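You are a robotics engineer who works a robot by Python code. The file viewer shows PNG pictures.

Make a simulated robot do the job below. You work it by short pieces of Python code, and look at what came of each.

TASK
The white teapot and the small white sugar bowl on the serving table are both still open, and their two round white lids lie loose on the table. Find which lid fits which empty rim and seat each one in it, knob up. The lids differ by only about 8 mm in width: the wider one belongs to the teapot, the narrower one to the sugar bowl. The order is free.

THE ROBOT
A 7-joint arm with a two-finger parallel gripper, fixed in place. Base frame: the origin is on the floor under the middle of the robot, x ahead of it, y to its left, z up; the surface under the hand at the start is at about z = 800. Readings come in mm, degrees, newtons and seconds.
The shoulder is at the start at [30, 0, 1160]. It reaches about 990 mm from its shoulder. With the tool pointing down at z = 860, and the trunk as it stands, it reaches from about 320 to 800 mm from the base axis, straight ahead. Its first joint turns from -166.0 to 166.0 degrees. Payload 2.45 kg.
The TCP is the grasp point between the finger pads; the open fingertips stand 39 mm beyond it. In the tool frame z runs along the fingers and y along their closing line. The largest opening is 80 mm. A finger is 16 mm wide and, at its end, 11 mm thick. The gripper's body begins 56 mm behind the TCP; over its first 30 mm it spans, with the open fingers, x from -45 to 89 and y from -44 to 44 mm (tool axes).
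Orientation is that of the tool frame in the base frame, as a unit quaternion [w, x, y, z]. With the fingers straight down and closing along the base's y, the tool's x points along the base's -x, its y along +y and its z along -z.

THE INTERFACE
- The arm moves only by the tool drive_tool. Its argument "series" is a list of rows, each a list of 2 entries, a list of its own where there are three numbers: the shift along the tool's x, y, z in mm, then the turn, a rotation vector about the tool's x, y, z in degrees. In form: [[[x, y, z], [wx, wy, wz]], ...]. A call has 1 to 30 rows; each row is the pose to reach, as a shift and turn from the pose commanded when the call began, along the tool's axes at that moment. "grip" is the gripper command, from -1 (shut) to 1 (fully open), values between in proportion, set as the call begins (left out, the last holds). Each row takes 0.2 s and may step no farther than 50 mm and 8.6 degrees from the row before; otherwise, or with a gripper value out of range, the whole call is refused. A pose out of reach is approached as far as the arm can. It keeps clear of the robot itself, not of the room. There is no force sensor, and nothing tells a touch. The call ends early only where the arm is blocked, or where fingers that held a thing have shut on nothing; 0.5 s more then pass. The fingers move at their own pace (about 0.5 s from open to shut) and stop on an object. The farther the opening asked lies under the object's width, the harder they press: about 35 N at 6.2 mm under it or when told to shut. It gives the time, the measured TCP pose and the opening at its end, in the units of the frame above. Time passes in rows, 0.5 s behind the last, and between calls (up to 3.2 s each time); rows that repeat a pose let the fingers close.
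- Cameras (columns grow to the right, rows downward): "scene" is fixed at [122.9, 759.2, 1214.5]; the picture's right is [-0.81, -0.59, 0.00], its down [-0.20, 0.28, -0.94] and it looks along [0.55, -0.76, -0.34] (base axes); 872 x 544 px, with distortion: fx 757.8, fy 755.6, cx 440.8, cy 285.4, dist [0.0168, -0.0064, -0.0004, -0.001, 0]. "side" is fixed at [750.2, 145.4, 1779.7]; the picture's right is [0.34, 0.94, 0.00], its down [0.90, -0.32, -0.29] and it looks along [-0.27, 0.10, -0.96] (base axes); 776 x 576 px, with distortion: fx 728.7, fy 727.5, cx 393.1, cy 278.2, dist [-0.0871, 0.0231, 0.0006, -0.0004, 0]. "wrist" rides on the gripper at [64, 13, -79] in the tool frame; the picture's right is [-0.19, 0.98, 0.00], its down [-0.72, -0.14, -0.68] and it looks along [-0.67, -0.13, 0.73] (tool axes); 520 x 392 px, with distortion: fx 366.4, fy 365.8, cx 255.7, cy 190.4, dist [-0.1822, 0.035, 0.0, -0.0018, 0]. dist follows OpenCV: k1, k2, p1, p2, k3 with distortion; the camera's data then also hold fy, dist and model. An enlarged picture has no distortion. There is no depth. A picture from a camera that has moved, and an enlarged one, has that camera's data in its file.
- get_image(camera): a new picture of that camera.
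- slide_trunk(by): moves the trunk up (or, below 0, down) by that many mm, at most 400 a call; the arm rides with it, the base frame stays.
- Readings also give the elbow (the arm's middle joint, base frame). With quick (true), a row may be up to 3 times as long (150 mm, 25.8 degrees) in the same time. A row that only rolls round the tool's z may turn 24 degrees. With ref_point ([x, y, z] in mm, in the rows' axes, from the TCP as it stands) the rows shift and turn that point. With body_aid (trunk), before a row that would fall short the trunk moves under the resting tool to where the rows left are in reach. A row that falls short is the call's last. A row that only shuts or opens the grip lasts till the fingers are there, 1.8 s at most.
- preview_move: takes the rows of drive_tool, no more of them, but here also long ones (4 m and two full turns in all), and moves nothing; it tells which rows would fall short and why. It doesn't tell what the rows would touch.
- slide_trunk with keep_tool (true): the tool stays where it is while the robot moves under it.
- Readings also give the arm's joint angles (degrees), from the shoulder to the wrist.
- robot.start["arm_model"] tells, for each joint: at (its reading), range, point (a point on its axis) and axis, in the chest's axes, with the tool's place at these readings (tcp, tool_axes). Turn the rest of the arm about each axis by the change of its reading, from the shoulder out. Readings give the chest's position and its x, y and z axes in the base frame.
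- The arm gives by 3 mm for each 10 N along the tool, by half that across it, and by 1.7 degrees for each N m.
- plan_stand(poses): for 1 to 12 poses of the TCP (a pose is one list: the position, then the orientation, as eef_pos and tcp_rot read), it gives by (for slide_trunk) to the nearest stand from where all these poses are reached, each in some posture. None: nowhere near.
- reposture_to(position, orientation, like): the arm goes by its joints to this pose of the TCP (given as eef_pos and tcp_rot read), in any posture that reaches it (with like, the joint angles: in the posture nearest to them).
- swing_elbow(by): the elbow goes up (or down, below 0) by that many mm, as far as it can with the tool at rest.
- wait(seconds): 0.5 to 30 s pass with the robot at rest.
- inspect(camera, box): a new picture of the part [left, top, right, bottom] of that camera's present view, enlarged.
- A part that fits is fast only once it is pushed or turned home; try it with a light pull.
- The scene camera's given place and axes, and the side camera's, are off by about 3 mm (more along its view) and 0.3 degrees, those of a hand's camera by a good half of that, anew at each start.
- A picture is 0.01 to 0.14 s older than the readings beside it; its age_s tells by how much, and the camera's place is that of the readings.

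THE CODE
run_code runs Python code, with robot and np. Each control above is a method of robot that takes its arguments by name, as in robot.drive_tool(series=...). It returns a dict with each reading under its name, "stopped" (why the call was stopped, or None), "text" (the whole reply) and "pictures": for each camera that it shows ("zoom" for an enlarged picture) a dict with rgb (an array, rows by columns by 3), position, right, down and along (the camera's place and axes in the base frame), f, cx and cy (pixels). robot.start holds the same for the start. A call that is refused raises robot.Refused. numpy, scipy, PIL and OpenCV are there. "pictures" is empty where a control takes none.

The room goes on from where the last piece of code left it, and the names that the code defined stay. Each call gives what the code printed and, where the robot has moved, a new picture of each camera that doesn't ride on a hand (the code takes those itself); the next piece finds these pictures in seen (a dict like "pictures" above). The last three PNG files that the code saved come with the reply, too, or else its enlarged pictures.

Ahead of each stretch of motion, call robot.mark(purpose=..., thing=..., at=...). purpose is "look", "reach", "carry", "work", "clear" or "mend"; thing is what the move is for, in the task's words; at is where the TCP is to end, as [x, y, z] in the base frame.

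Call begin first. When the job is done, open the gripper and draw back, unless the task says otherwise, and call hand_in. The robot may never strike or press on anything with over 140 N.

Request:
begin()

```text
The code runs in /workdir/runs/start0.
clock: 0.0
eef_pos: [535.8, -247.7, 1098.6]
tcp_rot: [0.001, 0.0, 1.0, 0.001]
opening: 80.0
joint angles: [32.3, 30.3, 8.3, 95.9, -5.1, 54.1, -22.1]
elbow: [233.2, -125.1, 1488.6]
trunk travel left (down, up): [-189.0, 351.0]
chest position: [-0.1, 0.7, 1159.8]
chest axes: [[1.0, -0.0002, -0.0003], [0.0002, 1.0, 0.0001], [0.0003, -0.0001, 1.0]]
at 0 s; pictures: scene, side
```

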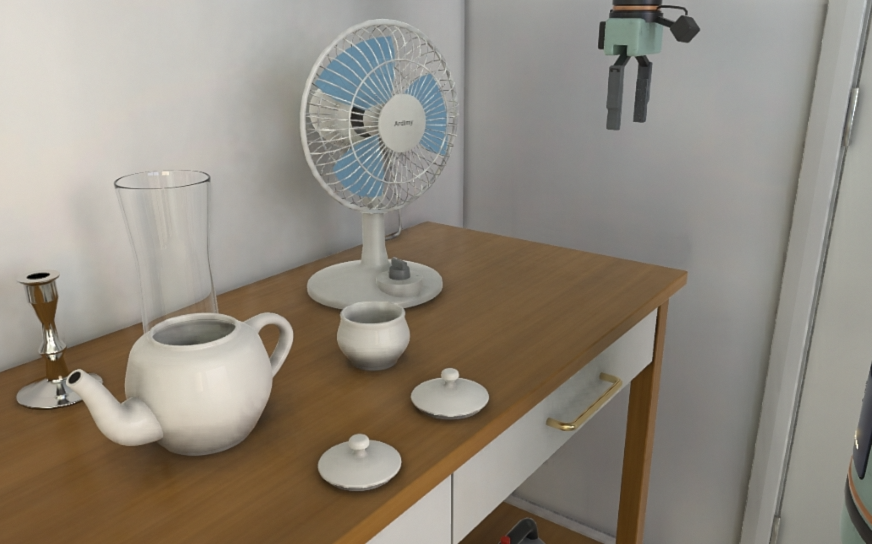

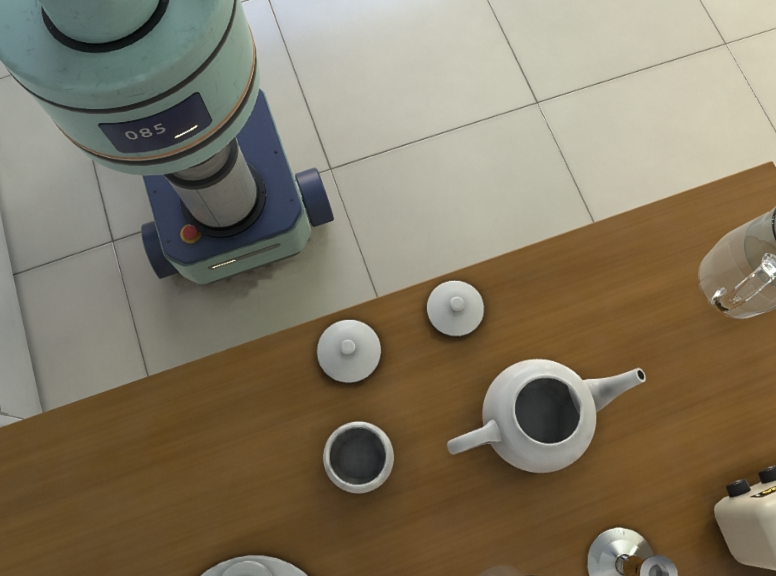

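```python
from PIL import Image
import cv2
print(robot.start.keys())
print(robot.start['arm_model'])
for k,v in robot.start['pictures'].items():
    print(k,{a:b for a,b in v.items() if a!='rgb'})
Z={}
def insp(name,cam,box):
    r=robot.inspect(camera=cam,box=box)
    p=r['pictures']['zoom']; Z[name]=p
    Image.fromarray(p['rgb']).save(name+'.png')
    print(name,p['rgb'].shape,{a:b for a,b in p.items() if a!='rgb'})
    return p
insp('sc_lids','scene',[300,350,510,510])
insp('sd_lids','side',[300,260,500,400])
insp('sd_pots','side',[310,340,660,510])
```

```text
dict_keys(['stopped', 'text', 'clock', 'eef_pos', 'tcp_rot', 'opening', 'joint angles', 'elbow', 'trunk travel left (down, up)', 'chest position', 'chest axes', 'pictures', 'arm_model'])
{'at': [32.27, 30.35, 8.27, 95.93, -5.07, 54.06, -22.14], 'range': [[-164.0, 164.0], [-84.0, 118.0], [-147.0, 147.0], [2.0, 147.0], [-164.0, 164.0], [-115.0, 115.0], [-172.0, 172.0]], 'point': [[29.7, 0.1, -172.8], [29.6, 0.1, 0.3], [81.6, -32.7, 105.3], [234.4, -122.5, 330.6], [344.4, -171.0, 292.3], [535.5, -248.6, 143.1], [535.6, -248.5, 73.1]], 'axis': [[0.0003, -0.0001, -1.0], [0.5339, 0.8456, 0.0001], [0.4269, -0.2697, 0.8631], [0.4233, 0.9031, 0.0728], [0.7507, -0.3046, -0.5862], [0.3768, 0.9263, 0.0012], [0.0013, 0.0008, -1.0]], 'slides': [False, False, False, False, False, False, False], 'tcp': [535.8, -248.4, -60.6], 'tool_axes': [[-1.0, 0.0, -0.0013], [0.0, 1.0, 0.0008], [0.0013, 0.0008, -1.0]]}
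scene {'position': array([ 122.9,  759.2, 1214.5]), 'right': array([-0.8102, -0.5862,  0.    ]), 'down': array([-0.2011,  0.2779, -0.9393]), 'along': array([ 0.5506, -0.761 , -0.343 ]), 'f': 757.8, 'cx': 440.8, 'cy': 285.4, 'fy': 755.6, 'dist': array([ 0.0168, -0.0064, -0.0004, -0.001 ,  0.    ]), 'model': 'radial', 'age_s': 0.083}
wrist {'position': array([ 474. , -236.1, 1176.9]), 'right': array([0.194, 0.981, 0.001]), 'down': array([ 0.7185, -0.1428,  0.6806]), 'along': array([ 0.6679, -0.1313, -0.7326]), 'f': 366.4, 'cx': 255.7, 'cy': 190.4, 'fy': 365.8, 'dist': array([-0.1822,  0.035 ,  0.    , -0.0018,  0.    ]), 'model': 'radial', 'age_s': 0.07}
side {'position': array([ 750.2,  145.4, 1779.7]), 'right': array([0.3381, 0.9411, 0.    ]), 'down': array([ 0.9013, -0.3238, -0.2877]), 'along': array([-0.2708,  0.0973, -0.9577]), 'f': 728.7, 'cx': 393.1, 'cy': 278.2, 'fy': 727.5, 'dist': array([-0.0871,  0.0231,  0.0006, -0.0004,  0.    ]), 'model': 'radial', 'age_s': 0.083}
sc_lids (545, 872, 3) {'position': array([ 122.9,  759.2, 1214.5]), 'right': array([-0.8102, -0.5862,  0.    ]), 'down': array([-0.2011,  0.2779, -0.9393]), 'along': array([ 0.5506, -0.761 , -0.343 ]), 'f': 2576.5, 'cx': 557.4, 'cy': -220.1, 'age_s': 0.083}
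sd_lids (577, 776, 3) {'position': array([ 750.2,  145.4, 1779.7]), 'right': array([0.3381, 0.9411, 0.    ]), 'down': array([ 0.9013, -0.3238, -0.2877]), 'along': array([-0.2708,  0.0973, -0.9577]), 'f': 2815.8, 'cx': 361.0, 'cy': 87.1, 'age_s': 0.083}
sd_pots (577, 776, 3) {'position': array([ 750.2,  145.4, 1779.7]), 'right': array([0.3381, 0.9411, 0.    ]), 'down': array([ 0.9013, -0.3238, -0.2877]), 'along': array([-0.2708,  0.0973, -0.9577]), 'f': 1587.3, 'cx': 182.6, 'cy': -36.9, 'age_s': 0.083}
at 0 s; pictures: sc_lids.png, sd_lids.png, sd_pots.png
```

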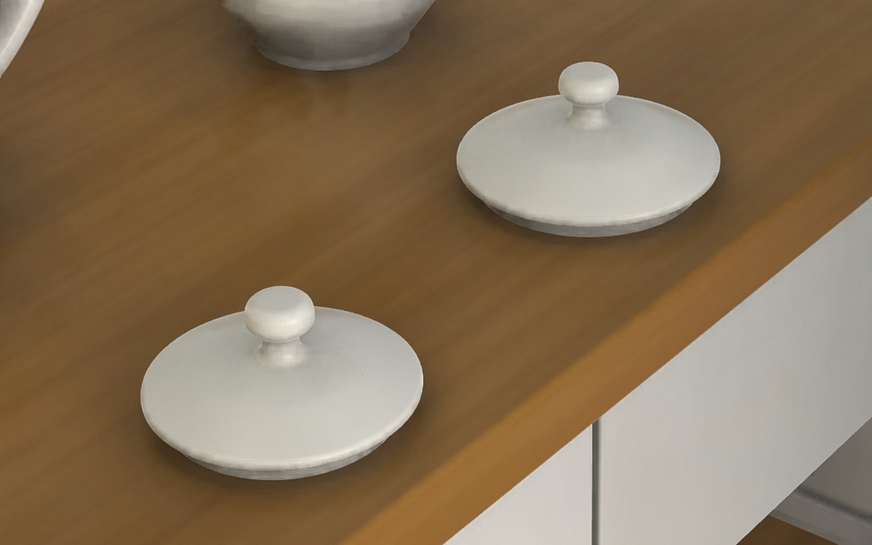

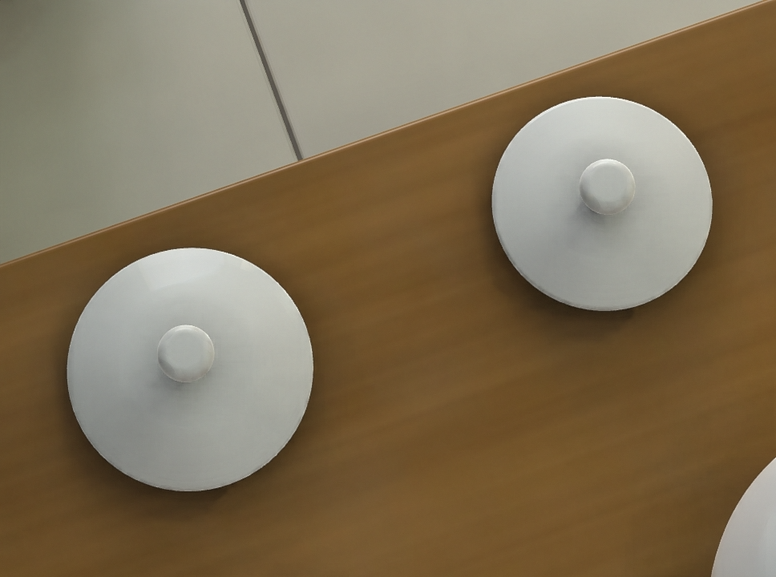

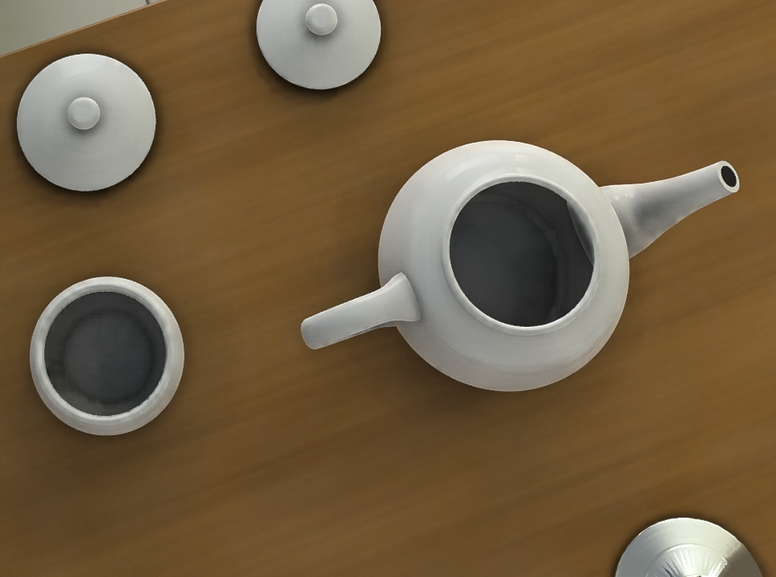

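```python
insp('sc_tea','scene',[120,285,270,379])
insp('sc_bowl','scene',[300,285,450,379])
insp('sd_tea','side',[480,360,615,460])
```

```text
sc_tea (545, 872, 3) {'position': array([ 122.9,  759.2, 1214.5]), 'right': array([-0.8102, -0.5862,  0.    ]), 'down': array([-0.2011,  0.2779, -0.9393]), 'along': array([ 0.5506, -0.761 , -0.343 ]), 'f': 4386.4, 'cx': 1854.1, 'cy': 2.3, 'age_s': 0.083}
sc_bowl (545, 872, 3) {'position': array([ 122.9,  759.2, 1214.5]), 'right': array([-0.8102, -0.5862,  0.    ]), 'down': array([-0.2011,  0.2779, -0.9393]), 'along': array([ 0.5506, -0.761 , -0.343 ]), 'f': 4378.6, 'cx': 815.6, 'cy': 2.3, 'age_s': 0.083}
sd_tea (577, 776, 3) {'position': array([ 750.2,  145.4, 1779.7]), 'right': array([0.3381, 0.9411, 0.    ]), 'down': array([ 0.9013, -0.3238, -0.2877]), 'along': array([-0.2708,  0.0973, -0.9577]), 'f': 4103.8, 'cx': -490.6, 'cy': -462.3, 'age_s': 0.083}
at 0 s; pictures: sc_tea.png, sc_bowl.png, sd_tea.png
```

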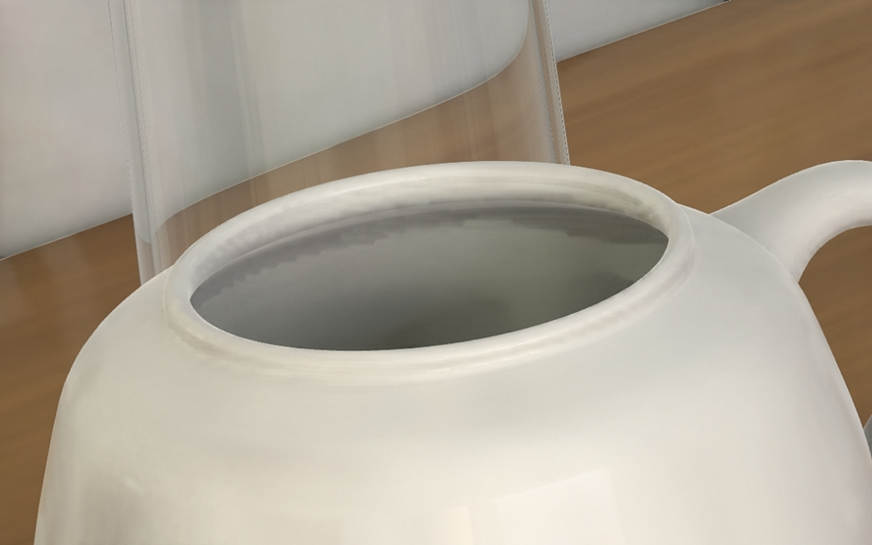

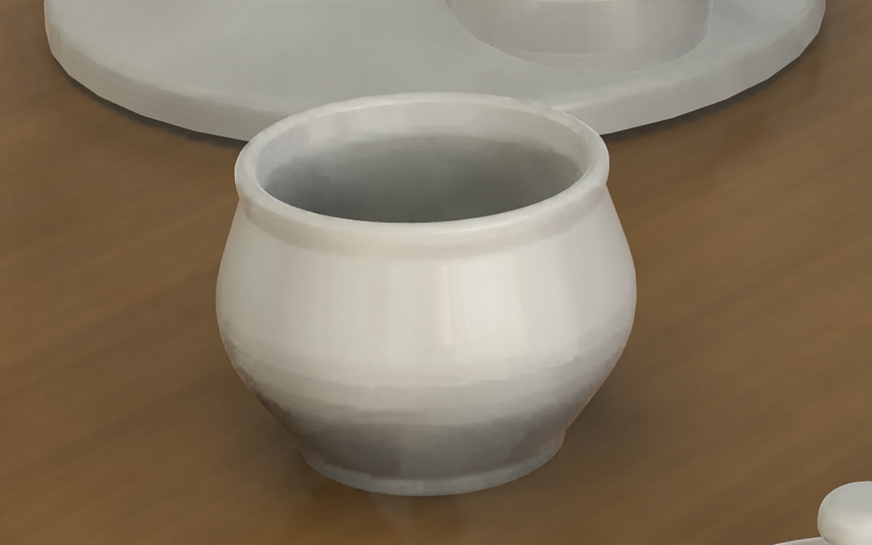

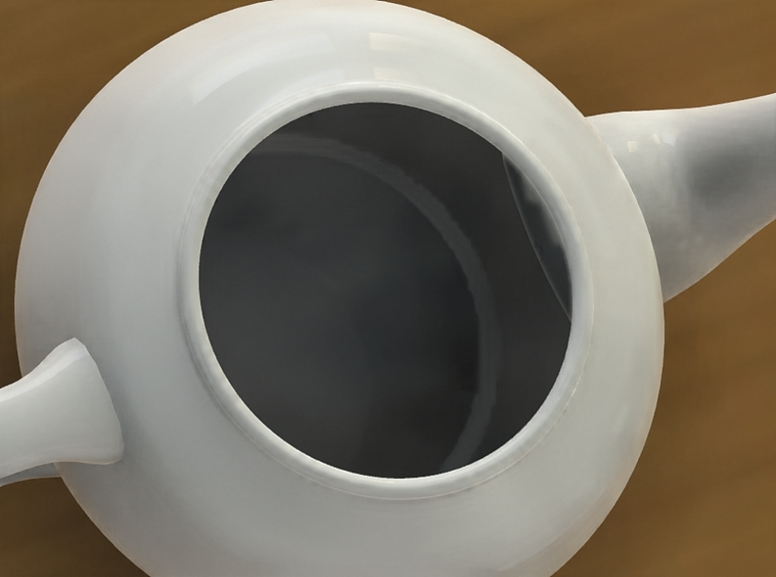

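```python
insp('sd_bowl','side',[293,407,428,507])
insp('sc_A','scene',[378,348,523,439])
insp('sc_B','scene',[288,415,433,506])
```

```text
sd_bowl (577, 776, 3) {'position': array([ 750.2,  145.4, 1779.7]), 'right': array([0.3381, 0.9411, 0.    ]), 'down': array([ 0.9013, -0.3238, -0.2877]), 'along': array([-0.2708,  0.0973, -0.9577]), 'f': 4124.5, 'cx': 574.1, 'cy': -732.3, 'age_s': 0.083}
sc_A (545, 872, 3) {'position': array([ 122.9,  759.2, 1214.5]), 'right': array([-0.8102, -0.5862,  0.    ]), 'down': array([-0.2011,  0.2779, -0.9393]), 'along': array([ 0.5506, -0.761 , -0.343 ]), 'f': 4528.5, 'cx': 378.0, 'cy': -375.2, 'age_s': 0.083}
sc_B (545, 872, 3) {'position': array([ 122.9,  759.2, 1214.5]), 'right': array([-0.8102, -0.5862,  0.    ]), 'down': array([-0.2011,  0.2779, -0.9393]), 'along': array([ 0.5506, -0.761 , -0.343 ]), 'f': 4528.5, 'cx': 914.9, 'cy': -776.0, 'age_s': 0.083}
at 0 s; pictures: sd_bowl.png, sc_A.png, sc_B.png
```

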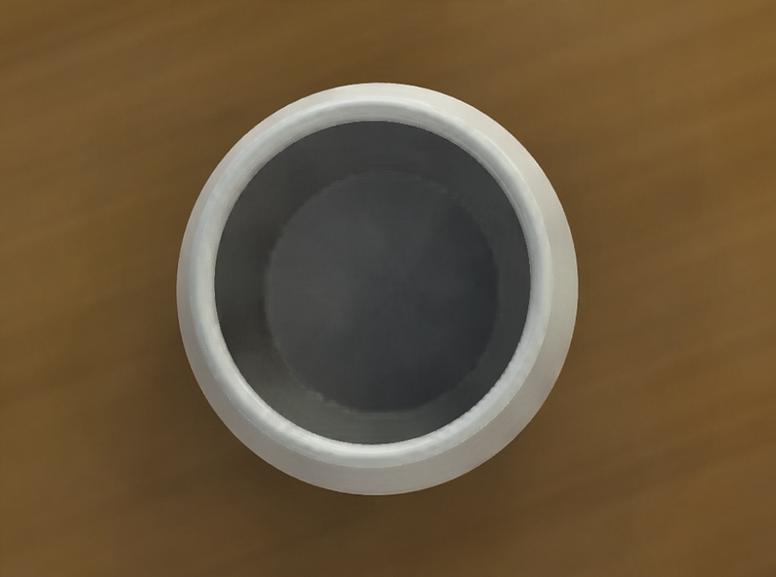

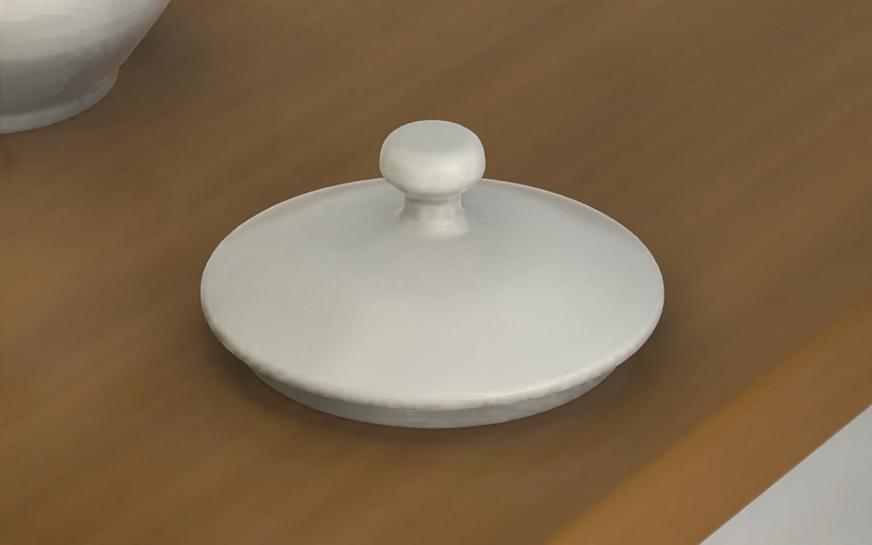

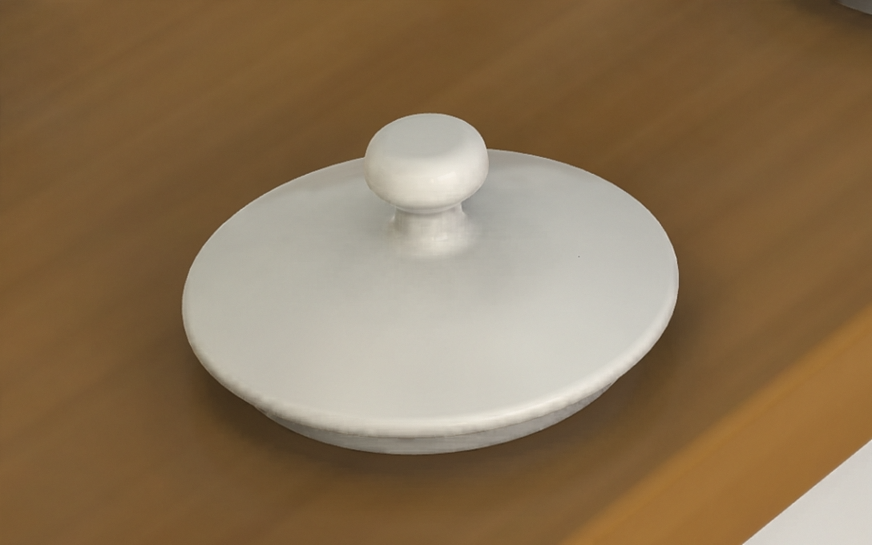

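```python
insp('sd_A','side',[284,303,414,399])
insp('sd_B','side',[390,260,520,356])
w=robot.get_image(camera='wrist')['pictures']['wrist']; Image.fromarray(w['rgb']).save('w0.png')
```

```text
sd_A (577, 776, 3) {'position': array([ 750.2,  145.4, 1779.7]), 'right': array([0.3381, 0.9411, 0.    ]), 'down': array([ 0.9013, -0.3238, -0.2877]), 'along': array([-0.2708,  0.0973, -0.9577]), 'f': 4333.5, 'cx': 651.3, 'cy': -146.6, 'age_s': 0.083}
sd_B (577, 776, 3) {'position': array([ 750.2,  145.4, 1779.7]), 'right': array([0.3381, 0.9411, 0.    ]), 'down': array([ 0.9013, -0.3238, -0.2877]), 'along': array([-0.2708,  0.0973, -0.9577]), 'f': 4333.5, 'cx': 18.5, 'cy': 110.4, 'age_s': 0.083}
at 0 s; pictures: sd_A.png, sd_B.png, w0.png
```

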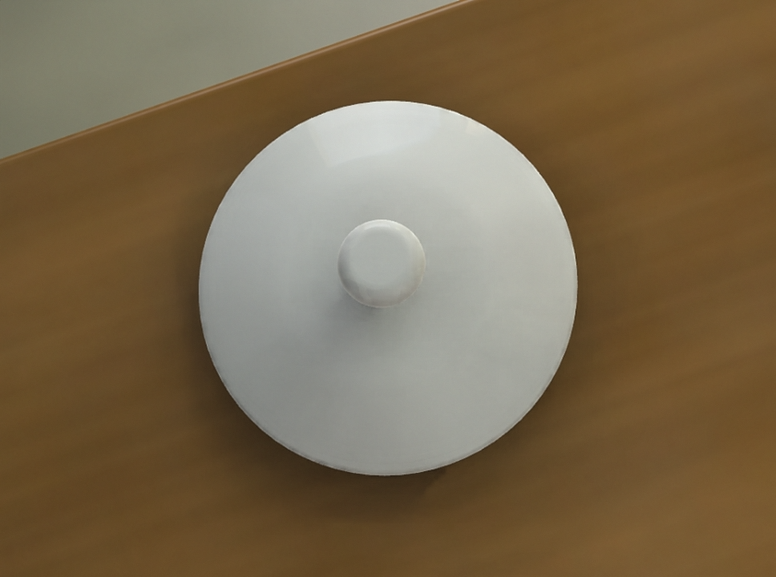

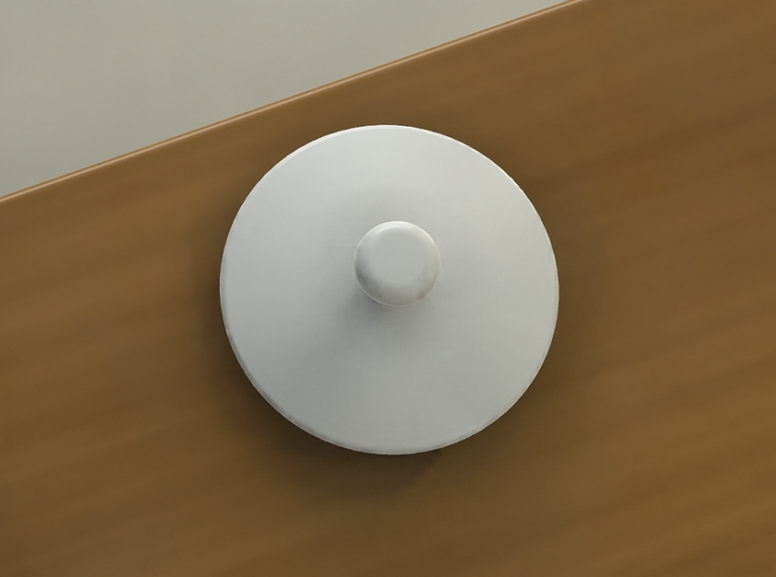

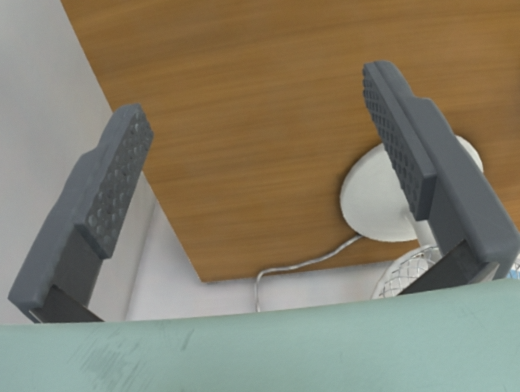

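```python
from scipy.optimize import least_squares
from scipy.spatial.transform import Rotation as Rot
def proj(p,X):
    X=np.atleast_2d(np.array(X,float))-p['position']
    x=X@p['right']/(X@p['along']); y=X@p['down']/(X@p['along'])
    if 'dist' in p:
        k1,k2,p1,p2,k3=p['dist']; r2=x*x+y*y; s=1+k1*r2+k2*r2**2+k3*r2**3
        x,y=x*s+2*p1*x*y+p2*(r2+2*x*x), y*s+p1*(r2+2*y*y)+2*p2*x*y
    return np.c_[p['f']*x+p['cx'],p.get('fy',p['f'])*y+p['cy']]
def ray(p,uv):
    uv=np.atleast_2d(np.array(uv,float))
    if 'dist' in p:
        K=np.array([[p['f'],0,p['cx']],[0,p['fy'],p['cy']],[0,0,1]])
        n=cv2.undistortPointsIter(uv.reshape(-1,1,2),K,np.array(p['dist']),None,None,(3,50,1e-9)).reshape(-1,2)
    else: n=(uv-[p['cx'],p['cy']])/p['f']
    d=n[:,:1]*p['right']+n[:,1:]*p['down']+p['along']
    return d/np.linalg.norm(d,axis=1,keepdims=True)
def onz(p,uv,z):
    d=ray(p,uv); return p['position']+d*((z-p['position'][2])/d[:,2:3])
def tri(*obs):
    A=np.zeros((3,3));b=np.zeros(3)
    for p,uv in obs:
        d=ray(p,uv)[0];M=np.eye(3)-np.outer(d,d);A+=M;b+=M@p['position']
    X=np.linalg.solve(A,b)
    return X,[np.linalg.norm(np.cross(X-p['position'],ray(p,uv)[0])) for p,uv in obs]
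print('knob A top',tri((Z['sc_A'],(432.5,138)),(Z['sd_A'],(381,259))))
print('knob B top',tri((Z['sc_B'],(425,136)),(Z['sd_B'],(398,258))))
print('knob A mid',tri((Z['sc_A'],(432.5,160)),(Z['sd_A'],(381.5,264))))
print('knob B mid',tri((Z['sc_B'],(426,163)),(Z['sd_B'],(397,263))))
print('lid A',tri((Z['sc_A'],(432.5,292)),(Z['sd_A'],(388,288))))
print('lid B',tri((Z['sc_B'],(430.5,292)),(Z['sd_B'],(389,290))))
print('tea',tri((Z['sc_tea'],(430,262)),(Z['sd_tea'],(385,290))))
print('bowl',tri((Z['sc_bowl'],(422,161)),(Z['sd_bowl'],(372,282))))
def contour(name,pt,mode='sat',thr=None):
    rgb=Z[name]['rgb']; g=cv2.GaussianBlur(rgb,(0,0),1).astype(float)
    if mode=='sat': m=((g[...,2]/(g[...,0]+1))>(thr or 0.68))
    else: m=g.mean(2)<thr
    n,l=cv2.connectedComponents(m.astype(np.uint8))
    cs,_=cv2.findContours((l==l[pt[1],pt[0]]).astype(np.uint8),cv2.RETR_EXTERNAL,cv2.CHAIN_APPROX_NONE)
    return max(cs,key=len).reshape(-1,2).astype(float)
def circ(P):
    c=P[:,:2].mean(0)
    r=least_squares(lambda a:np.linalg.norm(P[:,:2]-a[:2],axis=1)-a[2],[*c,30],loss='soft_l1',f_scale=.2)
    return r.x.round(2),np.std(r.fun).round(2)
C={}
for n,pt,md,thr,z in [('sd_A',(388,380),'sat',None,810),('sd_B',(388,380),'sat',None,810),('sd_tea',(380,290),'d',125,910),('sd_bowl',(380,290),'d',115,860)]:
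    C[n]=contour(n,pt,md,thr); print(n,circ(onz(Z[n],C[n],z)))
```

```text
knob A top (array([551.61582593, 152.31356888, 843.34475924]), [np.float64(1.5473856147288756), np.float64(1.5473856147289093)])
knob B top (array([544.73500085, 308.36214891, 839.75195694]), [np.float64(1.3339925330735567), np.float64(1.3339925330733313)])
knob A mid (array([551.74705356, 152.09541061, 838.75672672]), [np.float64(1.5476304025594434), np.float64(1.5476304025594552)])
knob B mid (array([544.6799298 , 308.52324521, 835.01219769]), [np.float64(1.380248191644769), np.float64(1.380248191644821)])
lid A (array([551.75918872, 151.91415231, 811.55014973]), [np.float64(1.565524934371774), np.float64(1.5655249343714945)])
lid B (array([544.93799986, 308.52354793, 811.49598426]), [np.float64(1.4129907409826588), np.float64(1.4129907409824318)])
tea (array([720.74792259, 347.75468051, 917.97670253]), [np.float64(1.5368076828297996), np.float64(1.5368076828296042)])
bowl (array([690.51673809, 118.86696443, 867.88643933]), [np.float64(1.9302975078856512), np.float64(1.9302975078855888)])
sd_A (array([552.05, 152.99,  43.06]), np.float64(0.08))
sd_B (array([545.04, 309.9 ,  39.22]), np.float64(0.1))
sd_tea (array([720.85, 351.25,  39.1 ]), np.float64(0.17))
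sd_bowl (array([690.97, 120.23,  34.26]), np.float64(0.15))
at 0 s; pictures: none, as the robot has not moved
```

```python
p=insp('sc_grip','scene',[530,0,750,138])
from PIL import ImageDraw
def pose(r):
    q=r['tcp_rot']; return np.array(r['eef_pos'],float),Rot.from_quat([q[1],q[2],q[3],q[0]])
P0,R0=pose(robot.start)
def overlay(p,name,pts=(),lines=(),col='red'):
    im=Image.fromarray(p['rgb']);d=ImageDraw.Draw(im)
    for X in pts:
        u,v=proj(p,X)[0]; d.ellipse([u-2,v-2,u+2,v+2],outline=col)
    for L in lines:
        d.line([tuple(a) for a in proj(p,L)],fill=col,width=1)
    im.save(name+'.png')
overlay(p,'sc_grip',[P0+R0.apply(a) for a in [[0,0,0]]+[[x,y,39] for x in(-8,8) for y in (-51,-40,40,51)]])
insp('sc_all','scene',[0,100,520,425])
```

```text
sc_grip (545, 872, 3) {'position': array([ 122.9,  759.2, 1214.5]), 'right': array([-0.8102, -0.5862,  0.    ]), 'down': array([-0.2011,  0.2779, -0.9393]), 'along': array([ 0.5506, -0.761 , -0.343 ]), 'f': 2990.4, 'cx': -348.8, 'cy': 1126.5, 'age_s': 0.083}
sc_all (545, 872, 3) {'position': array([ 122.9,  759.2, 1214.5]), 'right': array([-0.8102, -0.5862,  0.    ]), 'down': array([-0.2011,  0.2779, -0.9393]), 'along': array([ 0.5506, -0.761 , -0.343 ]), 'f': 1268.2, 'cx': 736.0, 'cy': 310.6, 'age_s': 0.083}
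at 0 s; pictures: sc_grip.png, sc_all.png
```

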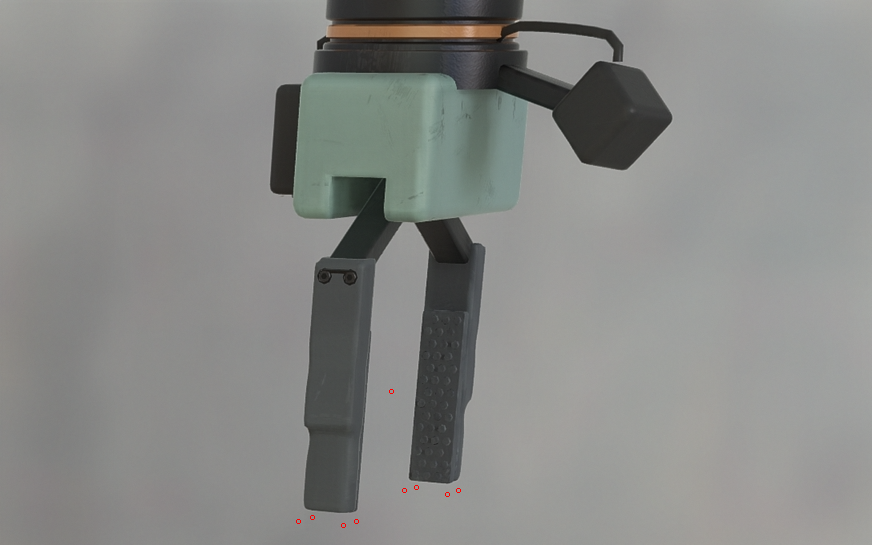

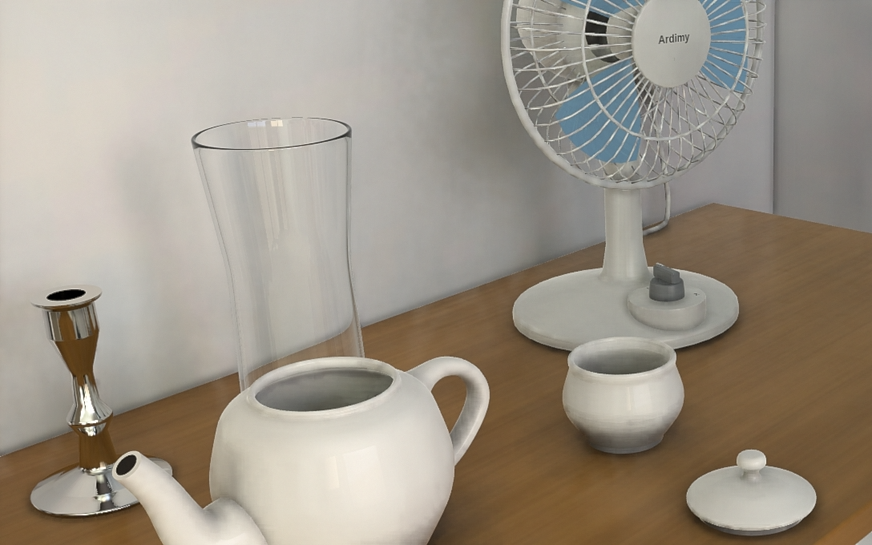

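```python
RV=Rot.from_quat([0,1,0,0])
RT=Rot.from_euler('y',-15,degrees=True)*RV
def wxyz(R): q=R.as_quat(); return [float(q[3]),float(q[0]),float(q[1]),float(q[2])]
ZT=RT.apply([0,0,1]); print(ZT)
keys=[np.array(k)-ZT*35 for k in [(552,152,838),(721,349,946),(721,349,1000),(545,309,835),(690,119,893),(690,119,960)]]
print(robot.plan_stand(poses=[[*map(float,k),*wxyz(RT)] for k in keys])['text'])
sc=robot.start['pictures']['scene']; sd=robot.start['pictures']['side']
print('fan base',onz(sc,(375,283),812), onz(sd,(255,556),812))
print('handle top',tri((sc,(270,314)),(sd,(470,440))))
print('spout',tri((sc,(75,377)),(sd,(641,375))))
print('vase base edge',onz(sd,(500,566),805))
CMD=[P0.copy(),R0]
def rows_for(path):
    P,R=CMD
    return [[R.inv().apply(p-P).round(3).tolist(),np.degrees((R.inv()*r).as_rotvec()).round(3).tolist()] for p,r in path]
hoverA=np.array([551.8,152,838.5])-ZT*(39+50)
print(hoverA)
print(robot.preview_move(series=rows_for([(hoverA,RT)]+[(k,RT) for k in keys]))['text'])
```

```text
[ 0.25881905  0.         -0.96592583]
by: 0.0
fan base [[858.67408708 -82.45014386 812.        ]] [[762.36673361 -43.89660647 812.        ]]
handle top (array([720.54531303, 251.36087683, 903.19131406]), [np.float64(1.4009838786867834), np.float64(1.400983878686781)])
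spout (array([720.44471878, 470.29769024, 917.68365074]), [np.float64(2.051385012303537), np.float64(2.051385012303422)])
vase base edge [[878.61671887 243.0515545  805.        ]]
[528.76510499 152.         924.46739854]
every row is in reach
at 0 s; pictures: scene, side
```

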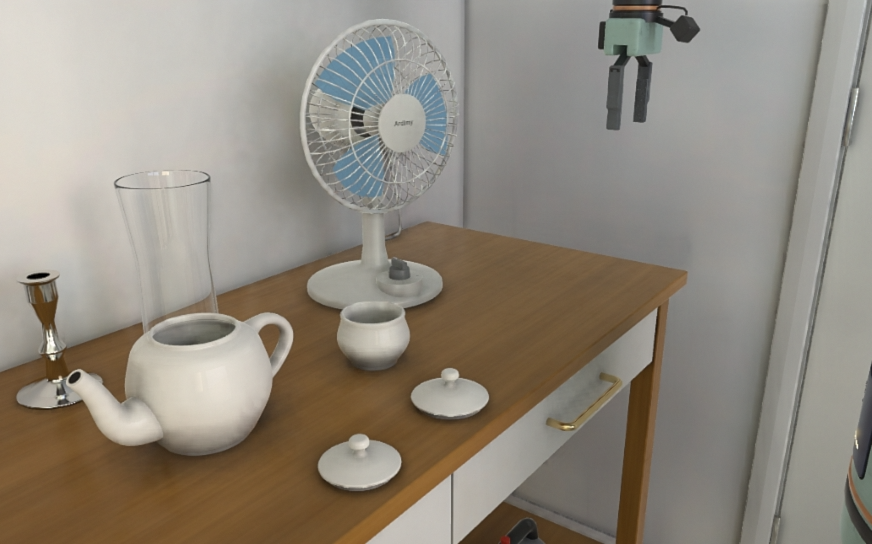

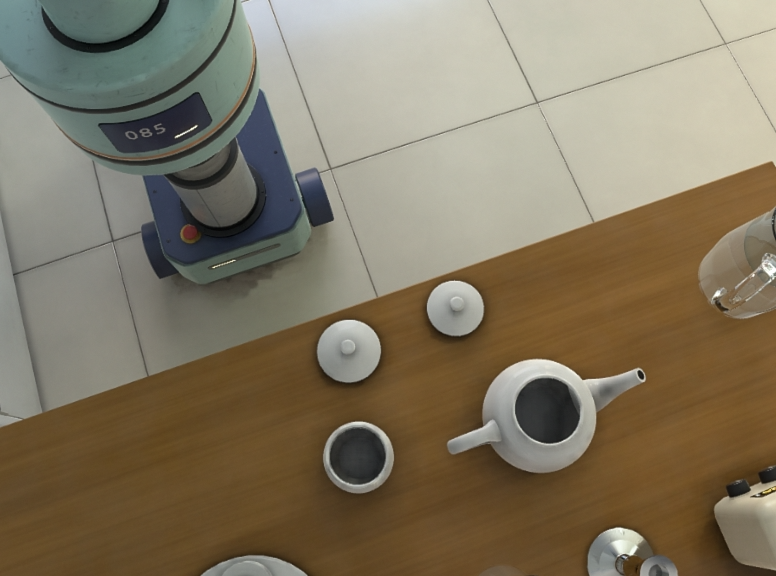

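```python
from scipy.spatial.transform import Slerp
from scipy.special import comb
def bez(ctrl,n,Rend=None):
    c=np.array([CMD[0]]+[np.array(a,float) for a in ctrl]); m=len(c)-1
    t=np.linspace(0,1,400); B=sum(comb(m,i)*(t**i*(1-t)**(m-i))[:,None]*c[i] for i in range(m+1))
    s=np.r_[0,np.cumsum(np.linalg.norm(np.diff(B,axis=0),axis=1))]
    u=np.arange(1,n+1)/n; u=u*u*(3-2*u)
    sl=Slerp([0,1],Rot.concatenate([CMD[1],Rend if Rend is not None else CMD[1]]))
    return [(np.array([np.interp(a*s[-1],s,B[:,k]) for k in range(3)]),sl(min(a,1))) for a in u]
LOG=[]
def go(path,grip=None):
    kw={} if grip is None else {'grip':grip}
    r=robot.drive_tool(series=rows_for(path),**kw)
    CMD[0],CMD[1]=path[-1][0].copy(),path[-1][1]
    LOG.append(r); print(r['text']); P,R=pose(r)
    print('cmd',CMD[0].round(2),'err',(P-CMD[0]).round(2),np.degrees((R*CMD[1].inv()).as_rotvec()).round(2))
    return r
robot.mark(purpose='reach',thing='wider lid (teapot lid)',at=hoverA.tolist())
r1=go(bez([hoverA-ZT*110+[10,-30,0],hoverA],16,RT),grip=-0.1)
W={}
def wrist(n):
    W[n]=robot.get_image(camera='wrist')['pictures']['wrist']
    Image.fromarray(W[n]['rgb']).resize((1040,784),Image.LANCZOS).save(n+'.png')
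wrist('w1')
insp('sc_h1','scene',[350,280,580,424])
```

```text
clock: 3.9
eef_pos: [529.6, 152.1, 925.6]
tcp_rot: [0.128, -0.001, 0.992, 0.001]
opening: 35.7
joint angles: [-22.2, 39.2, -4.2, 117.3, -12.7, 9.9, 31.4]
elbow: [295.9, 106.1, 1449.2]
joints allow a turn about the tool's z of: [220.0, -260.0]
trunk travel left (down, up): [-189.0, 351.0]
chest position: [-0.2, 0.8, 1159.8]
chest axes: [[1.0, -0.0002, -0.0003], [0.0002, 1.0, 0.0], [0.0003, 0.0, 1.0]]
cmd [528.77 152.   924.47] err [0.83 0.1  1.13] [0.1  0.3  0.13]
sc_h1 (545, 872, 3) {'position': array([ 122.9,  759.2, 1214.5]), 'right': array([-0.8102, -0.5862,  0.    ]), 'down': array([-0.2011,  0.2779, -0.9393]), 'along': array([ 0.5506, -0.761 , -0.343 ]), 'f': 2861.1, 'cx': 344.5, 'cy': 20.3, 'age_s': 0.082}
at 4 s; pictures: scene, side, w1.png, sc_h1.png
```

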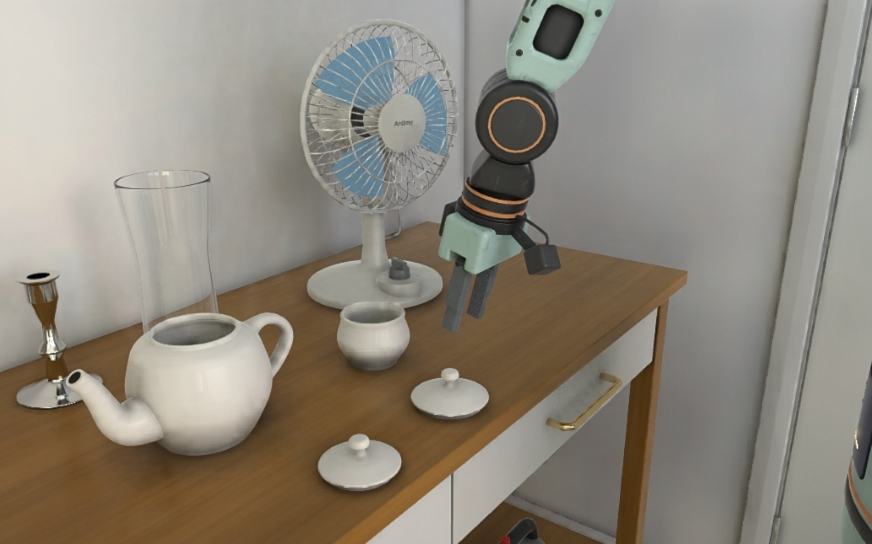

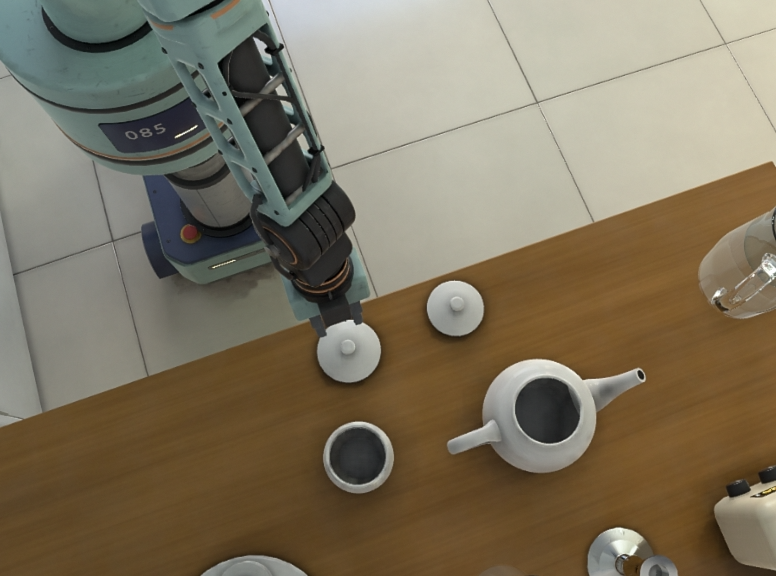

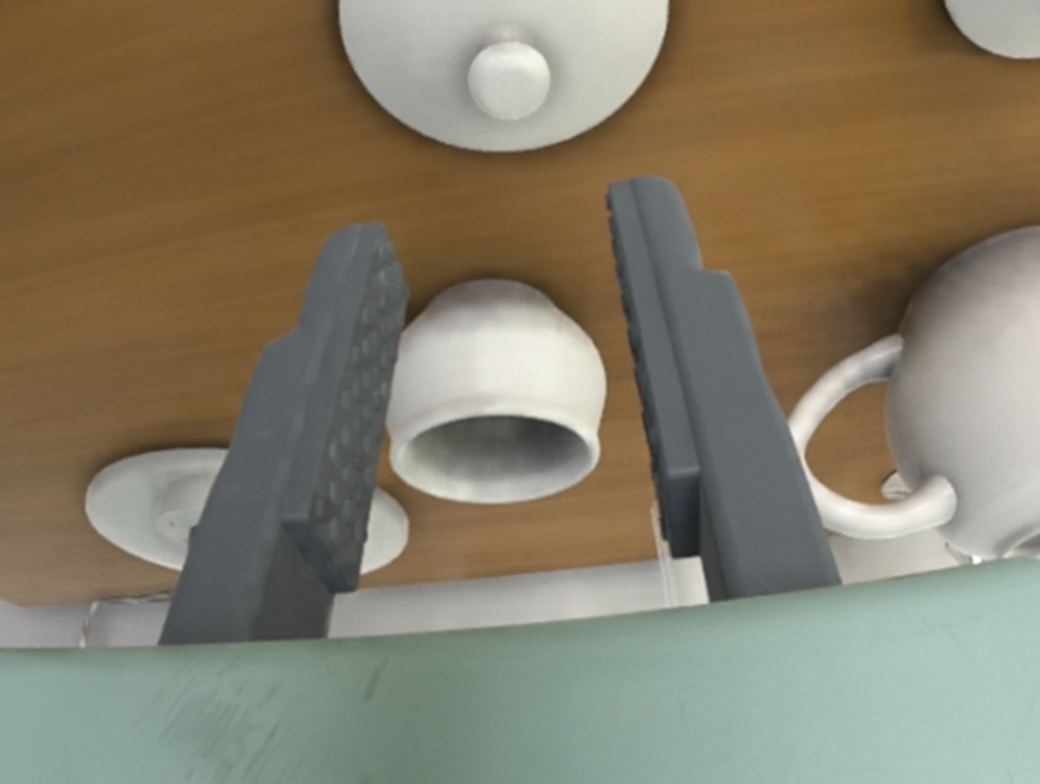

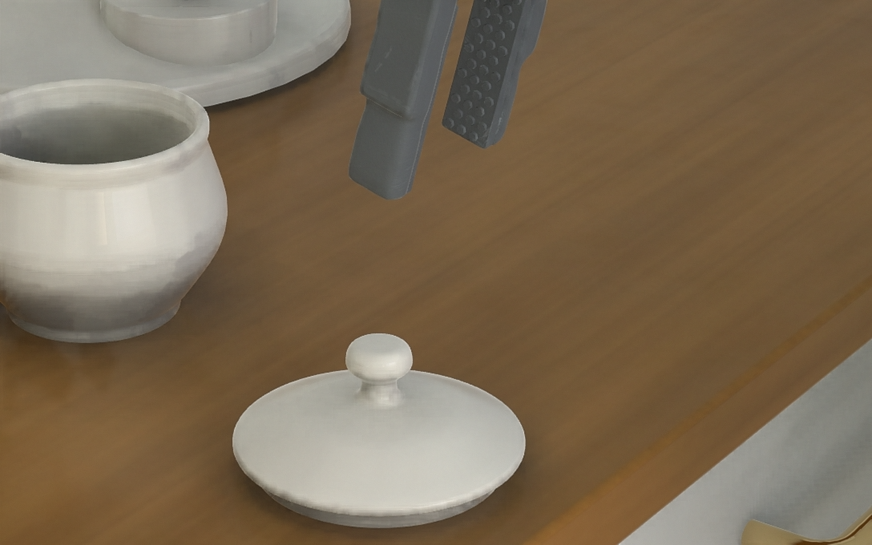

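```python
def fingers(r,tip=39):
    P,R=pose(r); o=r['opening']/2; L=[]
    for s in(-1,1):
        L.append(P+R.apply([[-8,s*o,tip],[8,s*o,tip],[8,s*(o+11),tip],[-8,s*(o+11),tip],[-8,s*o,tip]]))
        for x in(-8,8): L.append(P+R.apply([[x,s*o,tip],[x,s*o,tip-30]]))
    return L
def ring(c,r,n=120):
    a=np.linspace(0,2*np.pi,n); return np.array(c)+r*np.c_[np.cos(a),np.sin(a),0*a]
p=insp('sc_f1','scene',[395,265,540,356]); overlay(p,'sc_f1',lines=fingers(r1))
p=insp('sd_f1','side',[275,285,405,381]); overlay(p,'sd_f1',lines=fingers(r1))
p=insp('w_f1','wrist',[90,0,430,256]); overlay(p,'w_f1',lines=fingers(r1)+[ring((551.8,152,811),43),ring((551.8,152,838.7),9.6),ring((690.5,118.9,867.9),38.5)])
```

```text
sc_f1 (545, 872, 3) {'position': array([ 122.9,  759.2, 1214.5]), 'right': array([-0.8102, -0.5862,  0.    ]), 'down': array([-0.2011,  0.2779, -0.9393]), 'along': array([ 0.5506, -0.761 , -0.343 ]), 'f': 4528.5, 'cx': 276.3, 'cy': 121.9, 'age_s': 0.082}
sd_f1 (577, 776, 3) {'position': array([ 750.2,  145.4, 1779.7]), 'right': array([0.3381, 0.9411, 0.    ]), 'down': array([ 0.9013, -0.3238, -0.2877]), 'along': array([-0.2708,  0.0973, -0.9577]), 'f': 4336.4, 'cx': 705.0, 'cy': -39.2, 'age_s': 0.082}
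w_f1 (392, 520, 3) {'position': array([449.1, 163.6, 985.6]), 'right': array([0.1857, 0.9815, 0.0477]), 'down': array([ 0.5203, -0.1395,  0.8425]), 'along': array([ 0.8336, -0.1316, -0.5366]), 'f': 506.4, 'cx': 251.4, 'cy': 294.4, 'age_s': 0.102}
at 4 s; pictures: sc_f1.png, sd_f1.png, w_f1.png
```

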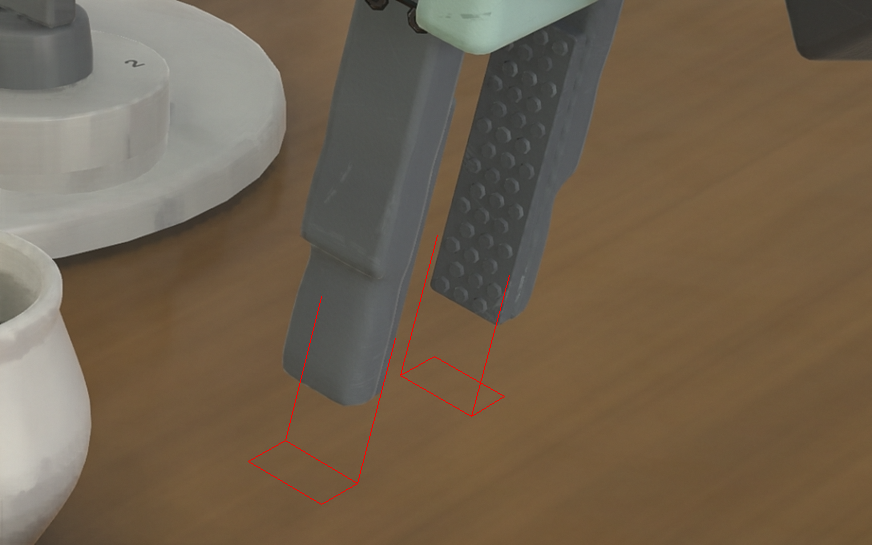

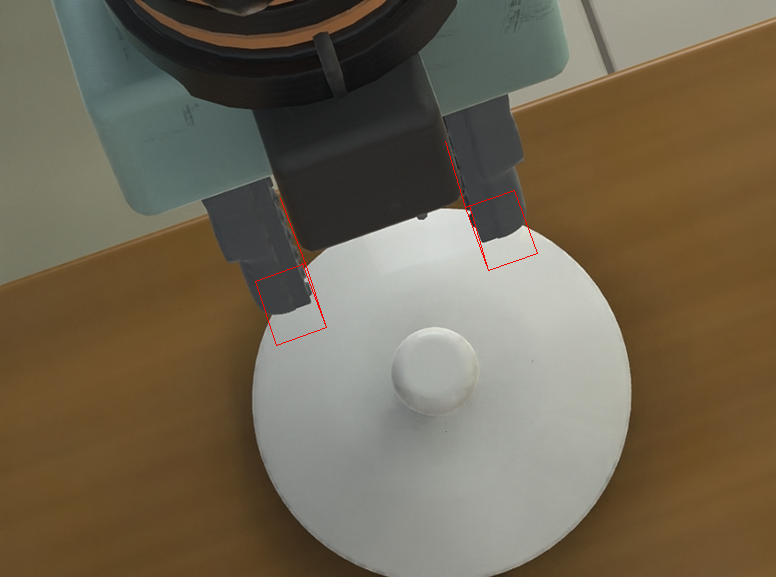

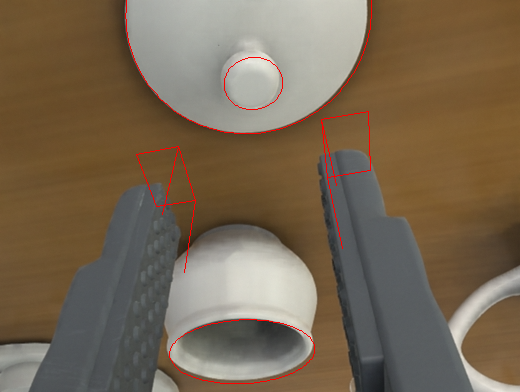

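```python
W['w0']=w
def crop(p,box,s,name):
    im=Image.fromarray(p['rgb']).crop(box); im=im.resize((im.width*s,im.height*s),Image.BICUBIC)
    a=np.array(im).astype(float); a=(255*(a/255)**0.7).astype(np.uint8); Image.fromarray(a).save(name+'.png')
def toolray(p,r,uv):
    P,R=pose(r); return R.inv().apply(p['position']-P),R.inv().apply(ray(p,uv)[0])
def onx(p,r,uv,x=8):
    o,d=toolray(p,r,uv); return (o+d*(x-o[0])/d[0]).round(1)
for uv in[(363,65),(422,178),(139,104),(108,250)]: print('w0',onx(w,robot.start,uv))
for uv in[(305,92),(334,235.5),(191,112),(154,259.5)]: print('w1',onx(W['w1'],r1,uv))
def ony(p,r,uv,y):
    o,d=toolray(p,r,uv); return (o+d*(y-o[1])/d[1]).round(1)
for uv in[(409,479),(451,483),(422,310),(464,311)]: print('sc0',ony(Z['sc_grip'],robot.start,uv,-40))
for uv in[(431,286),(499,325)]: print('sc1',ony(Z['sc_f1'],r1,uv,-17.85))
crop(Z['sc_A'],(340,100,530,260),5,'kA')
crop(Z['sc_B'],(330,100,520,270),5,'kB')
insp('sc_g1','scene',[400,205,620,343])
```

```text
w0 [ 8.  36.6 33.4]
w0 [  8.   36.4 -22.9]
w0 [  8.  -40.8  34.2]
w0 [  8.  -31.2 -31.5]
w1 [ 8.  16.  21.8]
w1 [  8.   15.9 -34.4]
w1 [  8.  -20.1  21.6]
w1 [  8.  -20.  -35.1]
sc0 [ -6.8 -40.   34.8]
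sc0 [  9.1 -40.   34.9]
sc0 [ -7.5 -40.  -24.3]
sc0 [  8.  -40.  -24.7]
sc1 [ -6.6 -17.9  19. ]
sc1 [  8.5 -17.9  19.1]
sc_g1 (545, 872, 3) {'position': array([ 122.9,  759.2, 1214.5]), 'right': array([-0.8102, -0.5862,  0.    ]), 'down': array([-0.2011,  0.2779, -0.9393]), 'along': array([ 0.5506, -0.761 , -0.343 ]), 'f': 2984.9, 'cx': 163.2, 'cy': 317.3, 'age_s': 0.082}
at 4 s; pictures: kA.png, kB.png, sc_g1.png
```

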